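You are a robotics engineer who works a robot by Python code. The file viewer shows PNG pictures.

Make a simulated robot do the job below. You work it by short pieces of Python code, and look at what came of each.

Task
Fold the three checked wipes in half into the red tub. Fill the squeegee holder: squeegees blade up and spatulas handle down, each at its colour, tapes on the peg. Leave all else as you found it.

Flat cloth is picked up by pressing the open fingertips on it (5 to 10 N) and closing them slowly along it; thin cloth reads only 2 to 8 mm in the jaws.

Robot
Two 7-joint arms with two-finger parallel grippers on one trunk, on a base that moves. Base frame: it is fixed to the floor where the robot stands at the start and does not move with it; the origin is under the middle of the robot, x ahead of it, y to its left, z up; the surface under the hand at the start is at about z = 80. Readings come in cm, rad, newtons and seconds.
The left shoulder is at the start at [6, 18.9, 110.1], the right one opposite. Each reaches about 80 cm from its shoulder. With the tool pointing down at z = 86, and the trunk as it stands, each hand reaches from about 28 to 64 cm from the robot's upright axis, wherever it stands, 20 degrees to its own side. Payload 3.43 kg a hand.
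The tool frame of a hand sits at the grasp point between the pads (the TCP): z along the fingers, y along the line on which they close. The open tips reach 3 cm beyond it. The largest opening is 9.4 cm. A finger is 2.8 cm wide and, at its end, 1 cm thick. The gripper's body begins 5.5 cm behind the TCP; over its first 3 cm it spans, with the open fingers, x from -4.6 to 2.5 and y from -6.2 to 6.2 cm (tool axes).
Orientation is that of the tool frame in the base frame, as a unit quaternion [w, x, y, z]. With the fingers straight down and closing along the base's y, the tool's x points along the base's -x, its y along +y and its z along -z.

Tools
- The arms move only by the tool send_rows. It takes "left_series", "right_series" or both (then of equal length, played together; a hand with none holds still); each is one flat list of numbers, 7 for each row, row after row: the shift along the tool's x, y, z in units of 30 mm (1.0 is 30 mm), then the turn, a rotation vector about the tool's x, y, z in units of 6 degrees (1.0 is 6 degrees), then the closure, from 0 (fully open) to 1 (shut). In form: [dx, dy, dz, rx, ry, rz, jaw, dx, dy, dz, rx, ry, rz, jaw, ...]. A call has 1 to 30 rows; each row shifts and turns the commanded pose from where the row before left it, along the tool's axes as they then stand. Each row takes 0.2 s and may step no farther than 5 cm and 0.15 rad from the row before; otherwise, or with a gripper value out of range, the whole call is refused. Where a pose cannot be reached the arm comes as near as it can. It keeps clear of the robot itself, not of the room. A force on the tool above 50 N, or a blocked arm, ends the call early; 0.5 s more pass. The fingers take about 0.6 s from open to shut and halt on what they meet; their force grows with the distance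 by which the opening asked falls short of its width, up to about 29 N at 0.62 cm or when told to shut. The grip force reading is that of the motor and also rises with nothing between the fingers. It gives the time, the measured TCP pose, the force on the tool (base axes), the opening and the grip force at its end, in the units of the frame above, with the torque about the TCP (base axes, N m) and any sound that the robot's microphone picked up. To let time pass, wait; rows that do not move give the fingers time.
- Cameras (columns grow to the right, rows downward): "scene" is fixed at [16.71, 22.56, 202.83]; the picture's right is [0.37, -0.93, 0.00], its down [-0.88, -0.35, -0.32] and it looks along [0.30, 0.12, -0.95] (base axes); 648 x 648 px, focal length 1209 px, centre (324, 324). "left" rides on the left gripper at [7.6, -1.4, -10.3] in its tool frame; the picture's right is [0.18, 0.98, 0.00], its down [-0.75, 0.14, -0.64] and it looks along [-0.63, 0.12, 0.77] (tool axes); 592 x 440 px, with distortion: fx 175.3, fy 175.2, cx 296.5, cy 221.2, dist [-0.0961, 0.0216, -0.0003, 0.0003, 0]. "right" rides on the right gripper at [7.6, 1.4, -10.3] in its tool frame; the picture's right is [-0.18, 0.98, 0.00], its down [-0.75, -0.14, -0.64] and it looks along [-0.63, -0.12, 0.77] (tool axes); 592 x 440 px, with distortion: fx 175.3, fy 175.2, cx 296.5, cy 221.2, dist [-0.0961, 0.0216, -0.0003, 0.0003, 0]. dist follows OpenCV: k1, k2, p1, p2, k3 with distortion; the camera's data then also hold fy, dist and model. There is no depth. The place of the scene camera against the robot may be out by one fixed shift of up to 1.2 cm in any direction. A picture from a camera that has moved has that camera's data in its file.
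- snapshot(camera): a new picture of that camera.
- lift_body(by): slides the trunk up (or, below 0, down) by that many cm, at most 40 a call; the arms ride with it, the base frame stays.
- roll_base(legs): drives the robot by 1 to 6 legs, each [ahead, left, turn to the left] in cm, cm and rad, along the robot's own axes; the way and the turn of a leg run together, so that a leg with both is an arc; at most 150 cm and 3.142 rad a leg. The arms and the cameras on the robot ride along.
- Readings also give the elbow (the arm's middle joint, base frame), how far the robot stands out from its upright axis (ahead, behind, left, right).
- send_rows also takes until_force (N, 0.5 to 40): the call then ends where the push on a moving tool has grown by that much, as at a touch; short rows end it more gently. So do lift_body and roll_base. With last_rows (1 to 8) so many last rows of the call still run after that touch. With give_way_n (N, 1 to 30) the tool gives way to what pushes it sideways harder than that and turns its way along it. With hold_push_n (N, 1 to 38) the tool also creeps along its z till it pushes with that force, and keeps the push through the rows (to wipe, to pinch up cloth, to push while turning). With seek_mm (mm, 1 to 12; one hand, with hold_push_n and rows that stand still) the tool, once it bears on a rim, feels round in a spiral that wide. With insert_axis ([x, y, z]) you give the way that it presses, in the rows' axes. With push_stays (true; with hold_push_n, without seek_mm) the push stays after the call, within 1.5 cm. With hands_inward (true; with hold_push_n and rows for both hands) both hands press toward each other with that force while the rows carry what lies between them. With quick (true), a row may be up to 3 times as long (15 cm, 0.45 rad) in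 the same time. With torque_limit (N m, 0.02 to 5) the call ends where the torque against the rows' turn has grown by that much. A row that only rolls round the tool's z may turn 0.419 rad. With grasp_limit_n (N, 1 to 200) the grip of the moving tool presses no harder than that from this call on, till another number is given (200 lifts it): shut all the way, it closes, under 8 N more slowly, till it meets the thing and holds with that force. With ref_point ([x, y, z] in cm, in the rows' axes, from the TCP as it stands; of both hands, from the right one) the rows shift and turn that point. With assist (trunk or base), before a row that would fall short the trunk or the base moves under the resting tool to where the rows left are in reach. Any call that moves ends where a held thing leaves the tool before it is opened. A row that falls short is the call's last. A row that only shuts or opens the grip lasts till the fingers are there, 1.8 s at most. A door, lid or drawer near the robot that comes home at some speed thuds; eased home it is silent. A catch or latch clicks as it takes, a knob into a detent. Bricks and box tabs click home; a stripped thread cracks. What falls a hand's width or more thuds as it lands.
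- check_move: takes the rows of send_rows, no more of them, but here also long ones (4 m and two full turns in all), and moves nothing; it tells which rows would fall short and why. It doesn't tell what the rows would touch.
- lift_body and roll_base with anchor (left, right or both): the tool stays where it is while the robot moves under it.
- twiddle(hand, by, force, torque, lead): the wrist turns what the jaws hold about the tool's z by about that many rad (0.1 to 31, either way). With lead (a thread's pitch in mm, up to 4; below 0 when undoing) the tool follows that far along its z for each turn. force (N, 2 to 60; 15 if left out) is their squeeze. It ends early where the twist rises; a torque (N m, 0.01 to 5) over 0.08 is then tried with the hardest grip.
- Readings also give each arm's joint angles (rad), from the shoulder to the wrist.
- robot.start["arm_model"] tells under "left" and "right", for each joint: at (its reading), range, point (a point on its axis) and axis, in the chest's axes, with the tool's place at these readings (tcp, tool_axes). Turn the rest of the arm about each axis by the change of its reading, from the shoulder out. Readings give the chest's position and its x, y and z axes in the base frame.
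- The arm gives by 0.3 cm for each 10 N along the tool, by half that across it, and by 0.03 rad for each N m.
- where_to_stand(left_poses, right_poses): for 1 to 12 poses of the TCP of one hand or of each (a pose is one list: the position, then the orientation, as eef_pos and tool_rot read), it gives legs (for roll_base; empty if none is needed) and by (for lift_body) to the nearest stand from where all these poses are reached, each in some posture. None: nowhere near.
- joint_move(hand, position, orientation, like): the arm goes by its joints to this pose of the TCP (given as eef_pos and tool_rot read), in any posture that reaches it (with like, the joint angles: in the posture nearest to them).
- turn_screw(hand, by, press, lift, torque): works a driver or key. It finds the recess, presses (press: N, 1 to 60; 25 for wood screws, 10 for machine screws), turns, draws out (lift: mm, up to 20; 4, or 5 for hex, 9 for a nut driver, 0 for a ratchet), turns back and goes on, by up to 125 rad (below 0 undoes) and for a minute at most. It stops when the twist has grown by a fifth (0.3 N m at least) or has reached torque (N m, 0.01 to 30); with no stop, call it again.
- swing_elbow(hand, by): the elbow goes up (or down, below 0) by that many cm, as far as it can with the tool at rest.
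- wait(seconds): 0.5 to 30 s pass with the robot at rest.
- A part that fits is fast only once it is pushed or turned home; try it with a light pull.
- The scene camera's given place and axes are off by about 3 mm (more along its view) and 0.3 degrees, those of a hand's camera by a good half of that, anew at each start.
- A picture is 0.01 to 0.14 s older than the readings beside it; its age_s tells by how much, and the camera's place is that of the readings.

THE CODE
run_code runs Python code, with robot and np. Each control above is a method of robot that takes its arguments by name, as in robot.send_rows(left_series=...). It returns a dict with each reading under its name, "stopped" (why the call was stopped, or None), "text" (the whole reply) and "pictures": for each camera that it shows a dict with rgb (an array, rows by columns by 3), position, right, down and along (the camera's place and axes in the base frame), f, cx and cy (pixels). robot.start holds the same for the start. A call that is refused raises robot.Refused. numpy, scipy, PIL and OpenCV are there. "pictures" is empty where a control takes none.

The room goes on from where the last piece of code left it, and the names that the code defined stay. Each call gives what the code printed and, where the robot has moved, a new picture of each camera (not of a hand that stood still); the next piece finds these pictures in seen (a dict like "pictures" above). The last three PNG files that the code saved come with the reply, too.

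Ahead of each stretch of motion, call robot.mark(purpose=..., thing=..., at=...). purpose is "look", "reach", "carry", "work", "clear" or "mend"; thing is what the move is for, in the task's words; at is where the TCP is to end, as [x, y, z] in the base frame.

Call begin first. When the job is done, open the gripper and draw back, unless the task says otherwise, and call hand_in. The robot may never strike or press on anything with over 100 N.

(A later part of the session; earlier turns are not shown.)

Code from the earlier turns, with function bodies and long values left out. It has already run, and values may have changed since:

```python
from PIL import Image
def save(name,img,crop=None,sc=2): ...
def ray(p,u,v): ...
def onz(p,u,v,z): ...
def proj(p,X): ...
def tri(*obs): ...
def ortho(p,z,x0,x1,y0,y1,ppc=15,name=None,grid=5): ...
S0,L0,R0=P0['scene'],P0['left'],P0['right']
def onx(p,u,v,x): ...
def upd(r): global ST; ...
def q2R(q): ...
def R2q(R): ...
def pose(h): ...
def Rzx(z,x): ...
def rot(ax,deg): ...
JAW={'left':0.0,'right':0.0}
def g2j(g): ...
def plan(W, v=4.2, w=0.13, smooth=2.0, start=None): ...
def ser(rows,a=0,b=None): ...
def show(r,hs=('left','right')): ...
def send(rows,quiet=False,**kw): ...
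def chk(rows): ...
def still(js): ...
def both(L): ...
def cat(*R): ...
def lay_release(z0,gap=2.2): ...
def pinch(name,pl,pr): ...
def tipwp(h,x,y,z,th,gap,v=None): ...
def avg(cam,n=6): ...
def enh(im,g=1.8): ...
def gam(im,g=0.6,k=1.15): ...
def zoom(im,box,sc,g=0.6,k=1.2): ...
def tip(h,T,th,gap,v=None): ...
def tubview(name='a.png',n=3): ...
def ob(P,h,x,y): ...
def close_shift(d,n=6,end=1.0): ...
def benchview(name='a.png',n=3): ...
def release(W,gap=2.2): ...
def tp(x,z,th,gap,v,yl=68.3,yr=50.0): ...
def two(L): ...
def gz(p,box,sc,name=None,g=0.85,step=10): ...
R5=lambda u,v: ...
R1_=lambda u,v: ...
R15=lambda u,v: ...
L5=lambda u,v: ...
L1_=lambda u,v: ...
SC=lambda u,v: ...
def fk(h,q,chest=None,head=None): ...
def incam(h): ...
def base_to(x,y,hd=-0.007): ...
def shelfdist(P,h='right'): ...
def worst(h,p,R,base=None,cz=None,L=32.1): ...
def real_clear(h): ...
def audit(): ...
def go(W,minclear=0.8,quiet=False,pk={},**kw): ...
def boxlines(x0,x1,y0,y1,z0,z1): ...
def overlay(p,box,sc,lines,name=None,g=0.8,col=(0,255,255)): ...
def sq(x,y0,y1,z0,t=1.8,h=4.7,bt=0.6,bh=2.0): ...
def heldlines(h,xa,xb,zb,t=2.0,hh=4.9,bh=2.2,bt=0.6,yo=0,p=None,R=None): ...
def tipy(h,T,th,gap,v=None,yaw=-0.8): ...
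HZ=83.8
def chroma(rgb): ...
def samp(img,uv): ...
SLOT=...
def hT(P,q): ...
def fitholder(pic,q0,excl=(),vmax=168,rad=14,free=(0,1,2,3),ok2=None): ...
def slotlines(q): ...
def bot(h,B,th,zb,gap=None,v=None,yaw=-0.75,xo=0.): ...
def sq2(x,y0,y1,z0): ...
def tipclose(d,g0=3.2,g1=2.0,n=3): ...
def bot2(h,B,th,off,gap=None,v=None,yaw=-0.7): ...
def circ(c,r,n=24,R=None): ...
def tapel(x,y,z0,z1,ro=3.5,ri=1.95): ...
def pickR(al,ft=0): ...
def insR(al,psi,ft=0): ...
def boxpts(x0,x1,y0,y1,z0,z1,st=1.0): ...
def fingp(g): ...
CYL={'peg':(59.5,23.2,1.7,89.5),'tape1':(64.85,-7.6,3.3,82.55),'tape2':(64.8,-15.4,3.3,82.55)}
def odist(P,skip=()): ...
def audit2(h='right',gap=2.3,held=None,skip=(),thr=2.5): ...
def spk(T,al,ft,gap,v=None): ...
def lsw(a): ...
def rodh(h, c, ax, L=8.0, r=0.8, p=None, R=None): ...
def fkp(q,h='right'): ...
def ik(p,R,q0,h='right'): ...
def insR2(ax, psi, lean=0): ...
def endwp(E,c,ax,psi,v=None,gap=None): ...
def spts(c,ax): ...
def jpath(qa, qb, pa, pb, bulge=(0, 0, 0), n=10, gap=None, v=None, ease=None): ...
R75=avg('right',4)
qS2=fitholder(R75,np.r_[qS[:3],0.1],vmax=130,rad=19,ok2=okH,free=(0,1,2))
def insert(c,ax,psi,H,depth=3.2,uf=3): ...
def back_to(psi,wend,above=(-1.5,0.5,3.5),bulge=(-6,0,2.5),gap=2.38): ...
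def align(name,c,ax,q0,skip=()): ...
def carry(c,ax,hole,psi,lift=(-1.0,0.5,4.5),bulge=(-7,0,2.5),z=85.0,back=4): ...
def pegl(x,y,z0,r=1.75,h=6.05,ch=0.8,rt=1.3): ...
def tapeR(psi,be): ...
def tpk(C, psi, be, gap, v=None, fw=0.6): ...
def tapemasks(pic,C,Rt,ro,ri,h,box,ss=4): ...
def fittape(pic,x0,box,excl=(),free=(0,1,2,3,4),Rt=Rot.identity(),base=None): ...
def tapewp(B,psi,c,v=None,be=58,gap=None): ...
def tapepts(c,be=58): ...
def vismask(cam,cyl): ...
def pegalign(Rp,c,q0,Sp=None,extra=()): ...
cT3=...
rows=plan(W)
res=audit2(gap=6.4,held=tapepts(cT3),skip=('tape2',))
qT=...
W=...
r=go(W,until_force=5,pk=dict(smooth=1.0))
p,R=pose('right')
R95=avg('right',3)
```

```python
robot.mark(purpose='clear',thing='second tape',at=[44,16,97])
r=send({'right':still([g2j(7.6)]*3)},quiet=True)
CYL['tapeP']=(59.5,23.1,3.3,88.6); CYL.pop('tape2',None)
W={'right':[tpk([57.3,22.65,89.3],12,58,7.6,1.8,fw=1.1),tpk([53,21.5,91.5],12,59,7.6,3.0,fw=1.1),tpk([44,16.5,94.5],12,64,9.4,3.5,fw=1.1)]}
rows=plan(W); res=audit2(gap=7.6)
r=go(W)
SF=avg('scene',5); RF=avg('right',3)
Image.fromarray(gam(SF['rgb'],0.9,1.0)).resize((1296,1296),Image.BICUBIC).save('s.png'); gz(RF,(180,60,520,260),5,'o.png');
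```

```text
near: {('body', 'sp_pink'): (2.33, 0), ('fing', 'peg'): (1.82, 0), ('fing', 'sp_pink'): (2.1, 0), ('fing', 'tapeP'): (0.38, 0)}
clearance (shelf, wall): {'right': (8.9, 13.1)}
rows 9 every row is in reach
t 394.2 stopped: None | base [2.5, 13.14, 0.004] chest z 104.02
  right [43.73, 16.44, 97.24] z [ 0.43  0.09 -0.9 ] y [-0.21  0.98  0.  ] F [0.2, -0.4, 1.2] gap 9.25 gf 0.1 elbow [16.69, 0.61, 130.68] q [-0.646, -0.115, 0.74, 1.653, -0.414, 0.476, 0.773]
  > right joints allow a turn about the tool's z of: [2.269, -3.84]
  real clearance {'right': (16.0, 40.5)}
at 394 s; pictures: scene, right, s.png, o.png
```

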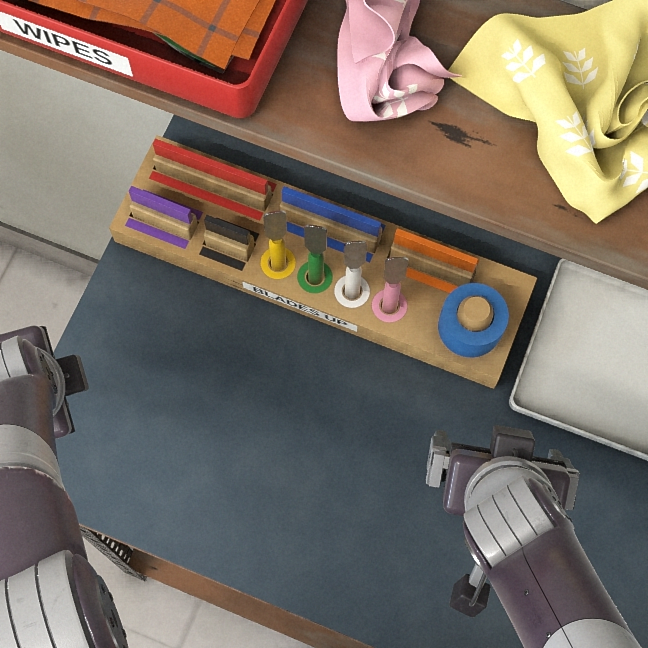

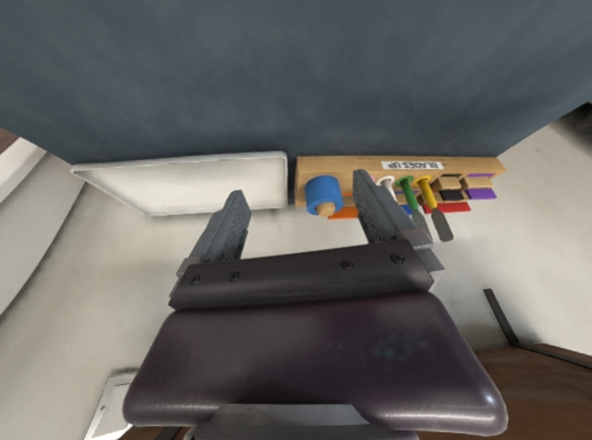

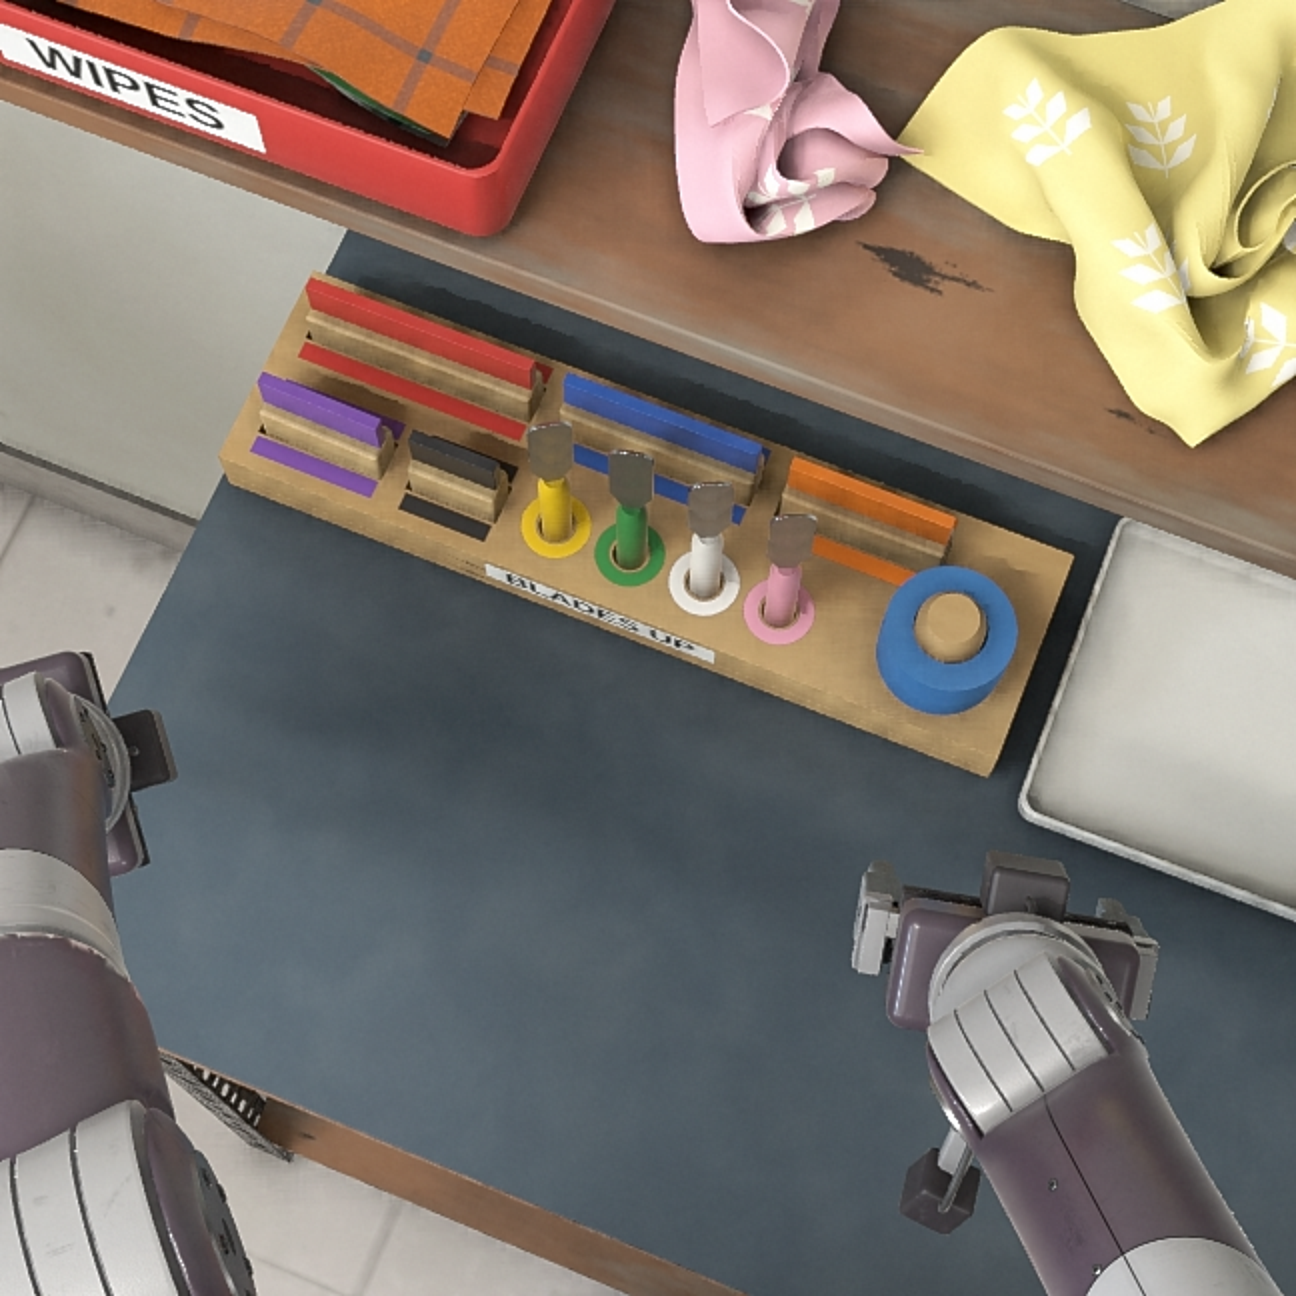

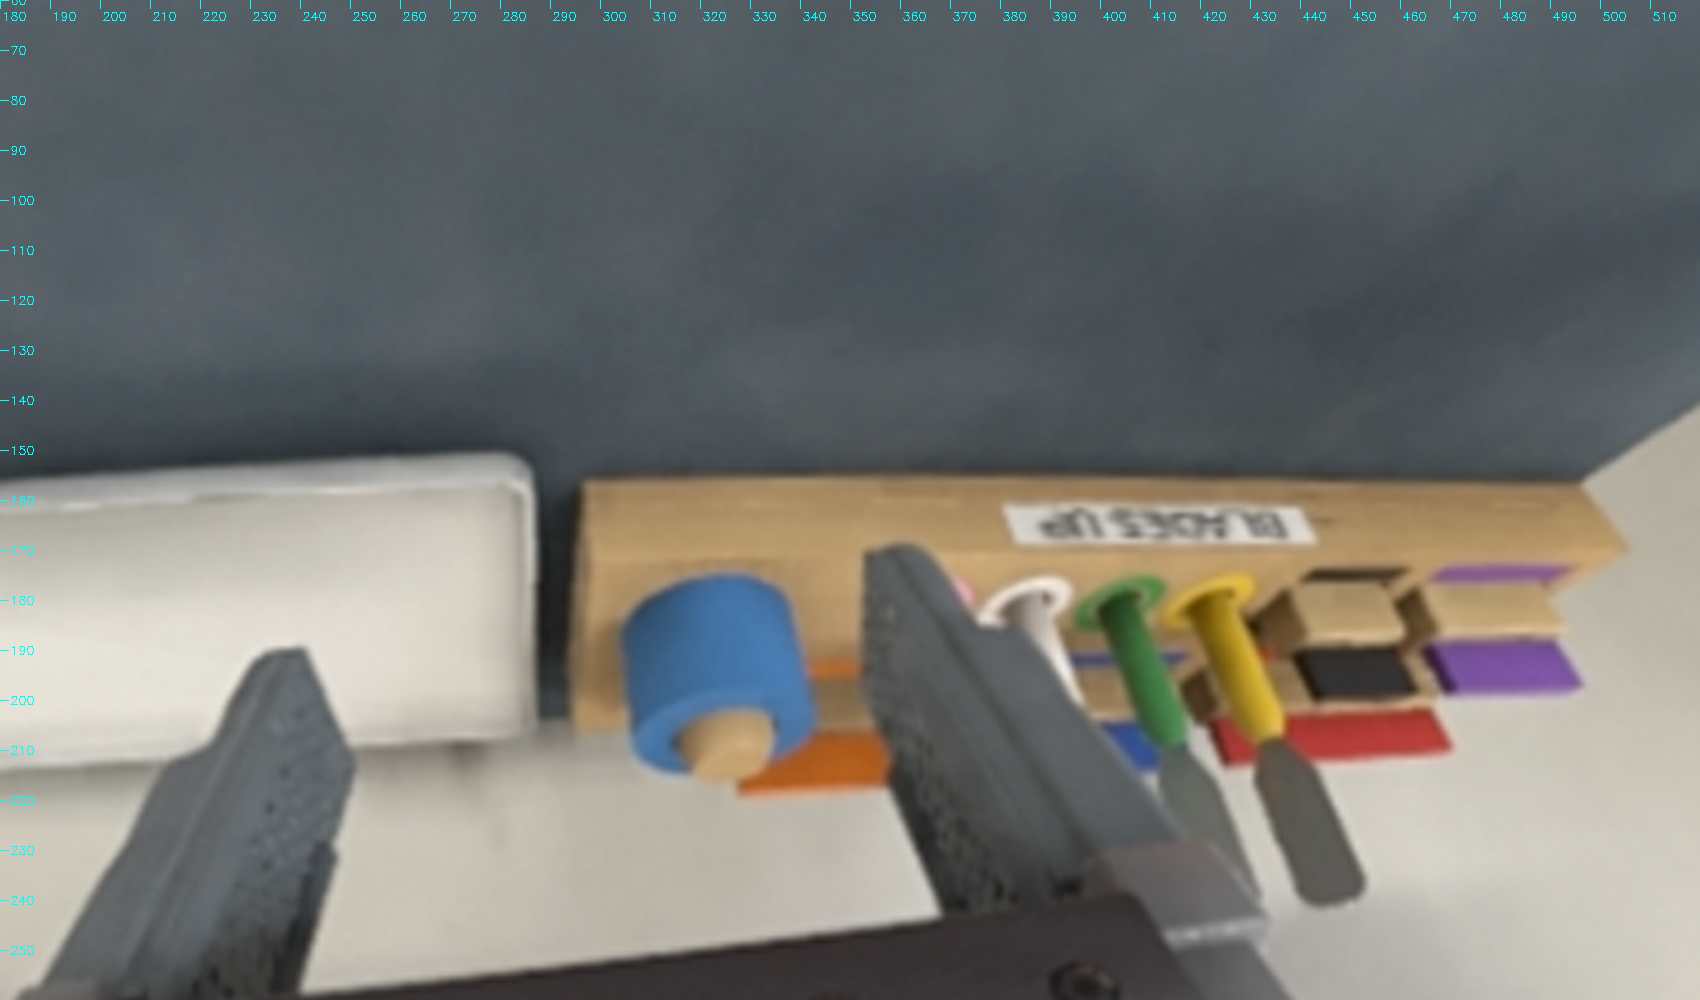

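```python
ln=[]
for k,(x,y,l) in SLOT.items():
    a=hT([x-0.3,y-l/2+0.2,HZ-2.65+7.2],qS2)[0]; b=hT([x-0.3,y+l/2-0.2,HZ-2.65+7.2],qS2)[0]; ln.append((a,b))
overlay(R75,(130,70,520,200),4.5,ln,'o.png')
Image.fromarray(np.hstack([S0['rgb'],SF['rgb']])).save('s.png')
```

```text
at 394 s; pictures: o.png, s.png
```

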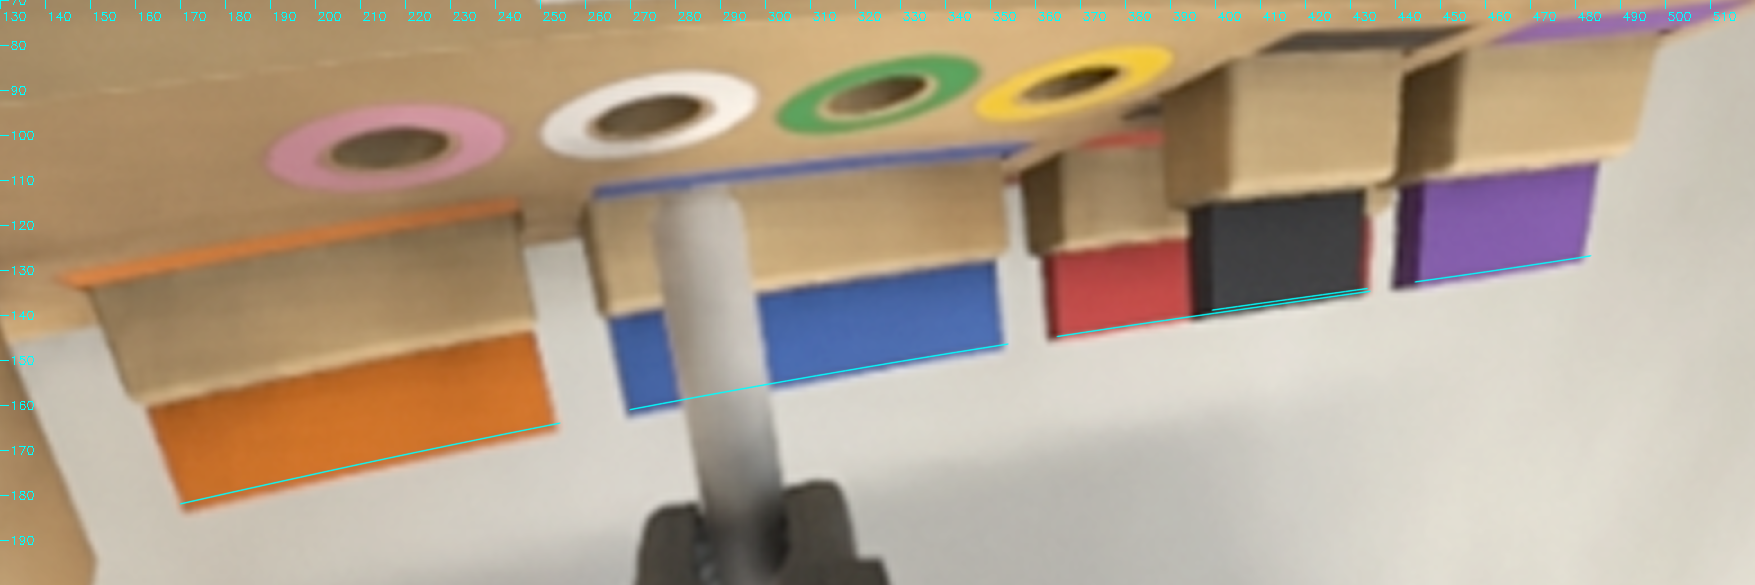

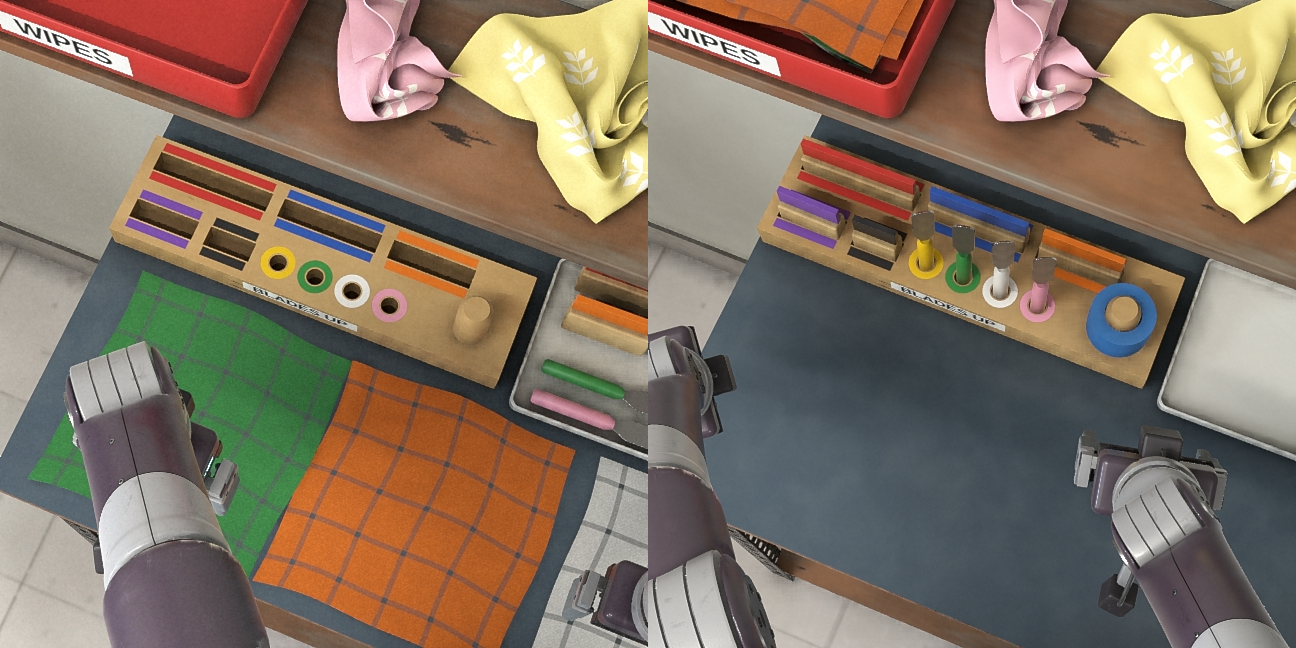

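Request:
hand_in()

```text
Handed in.
```

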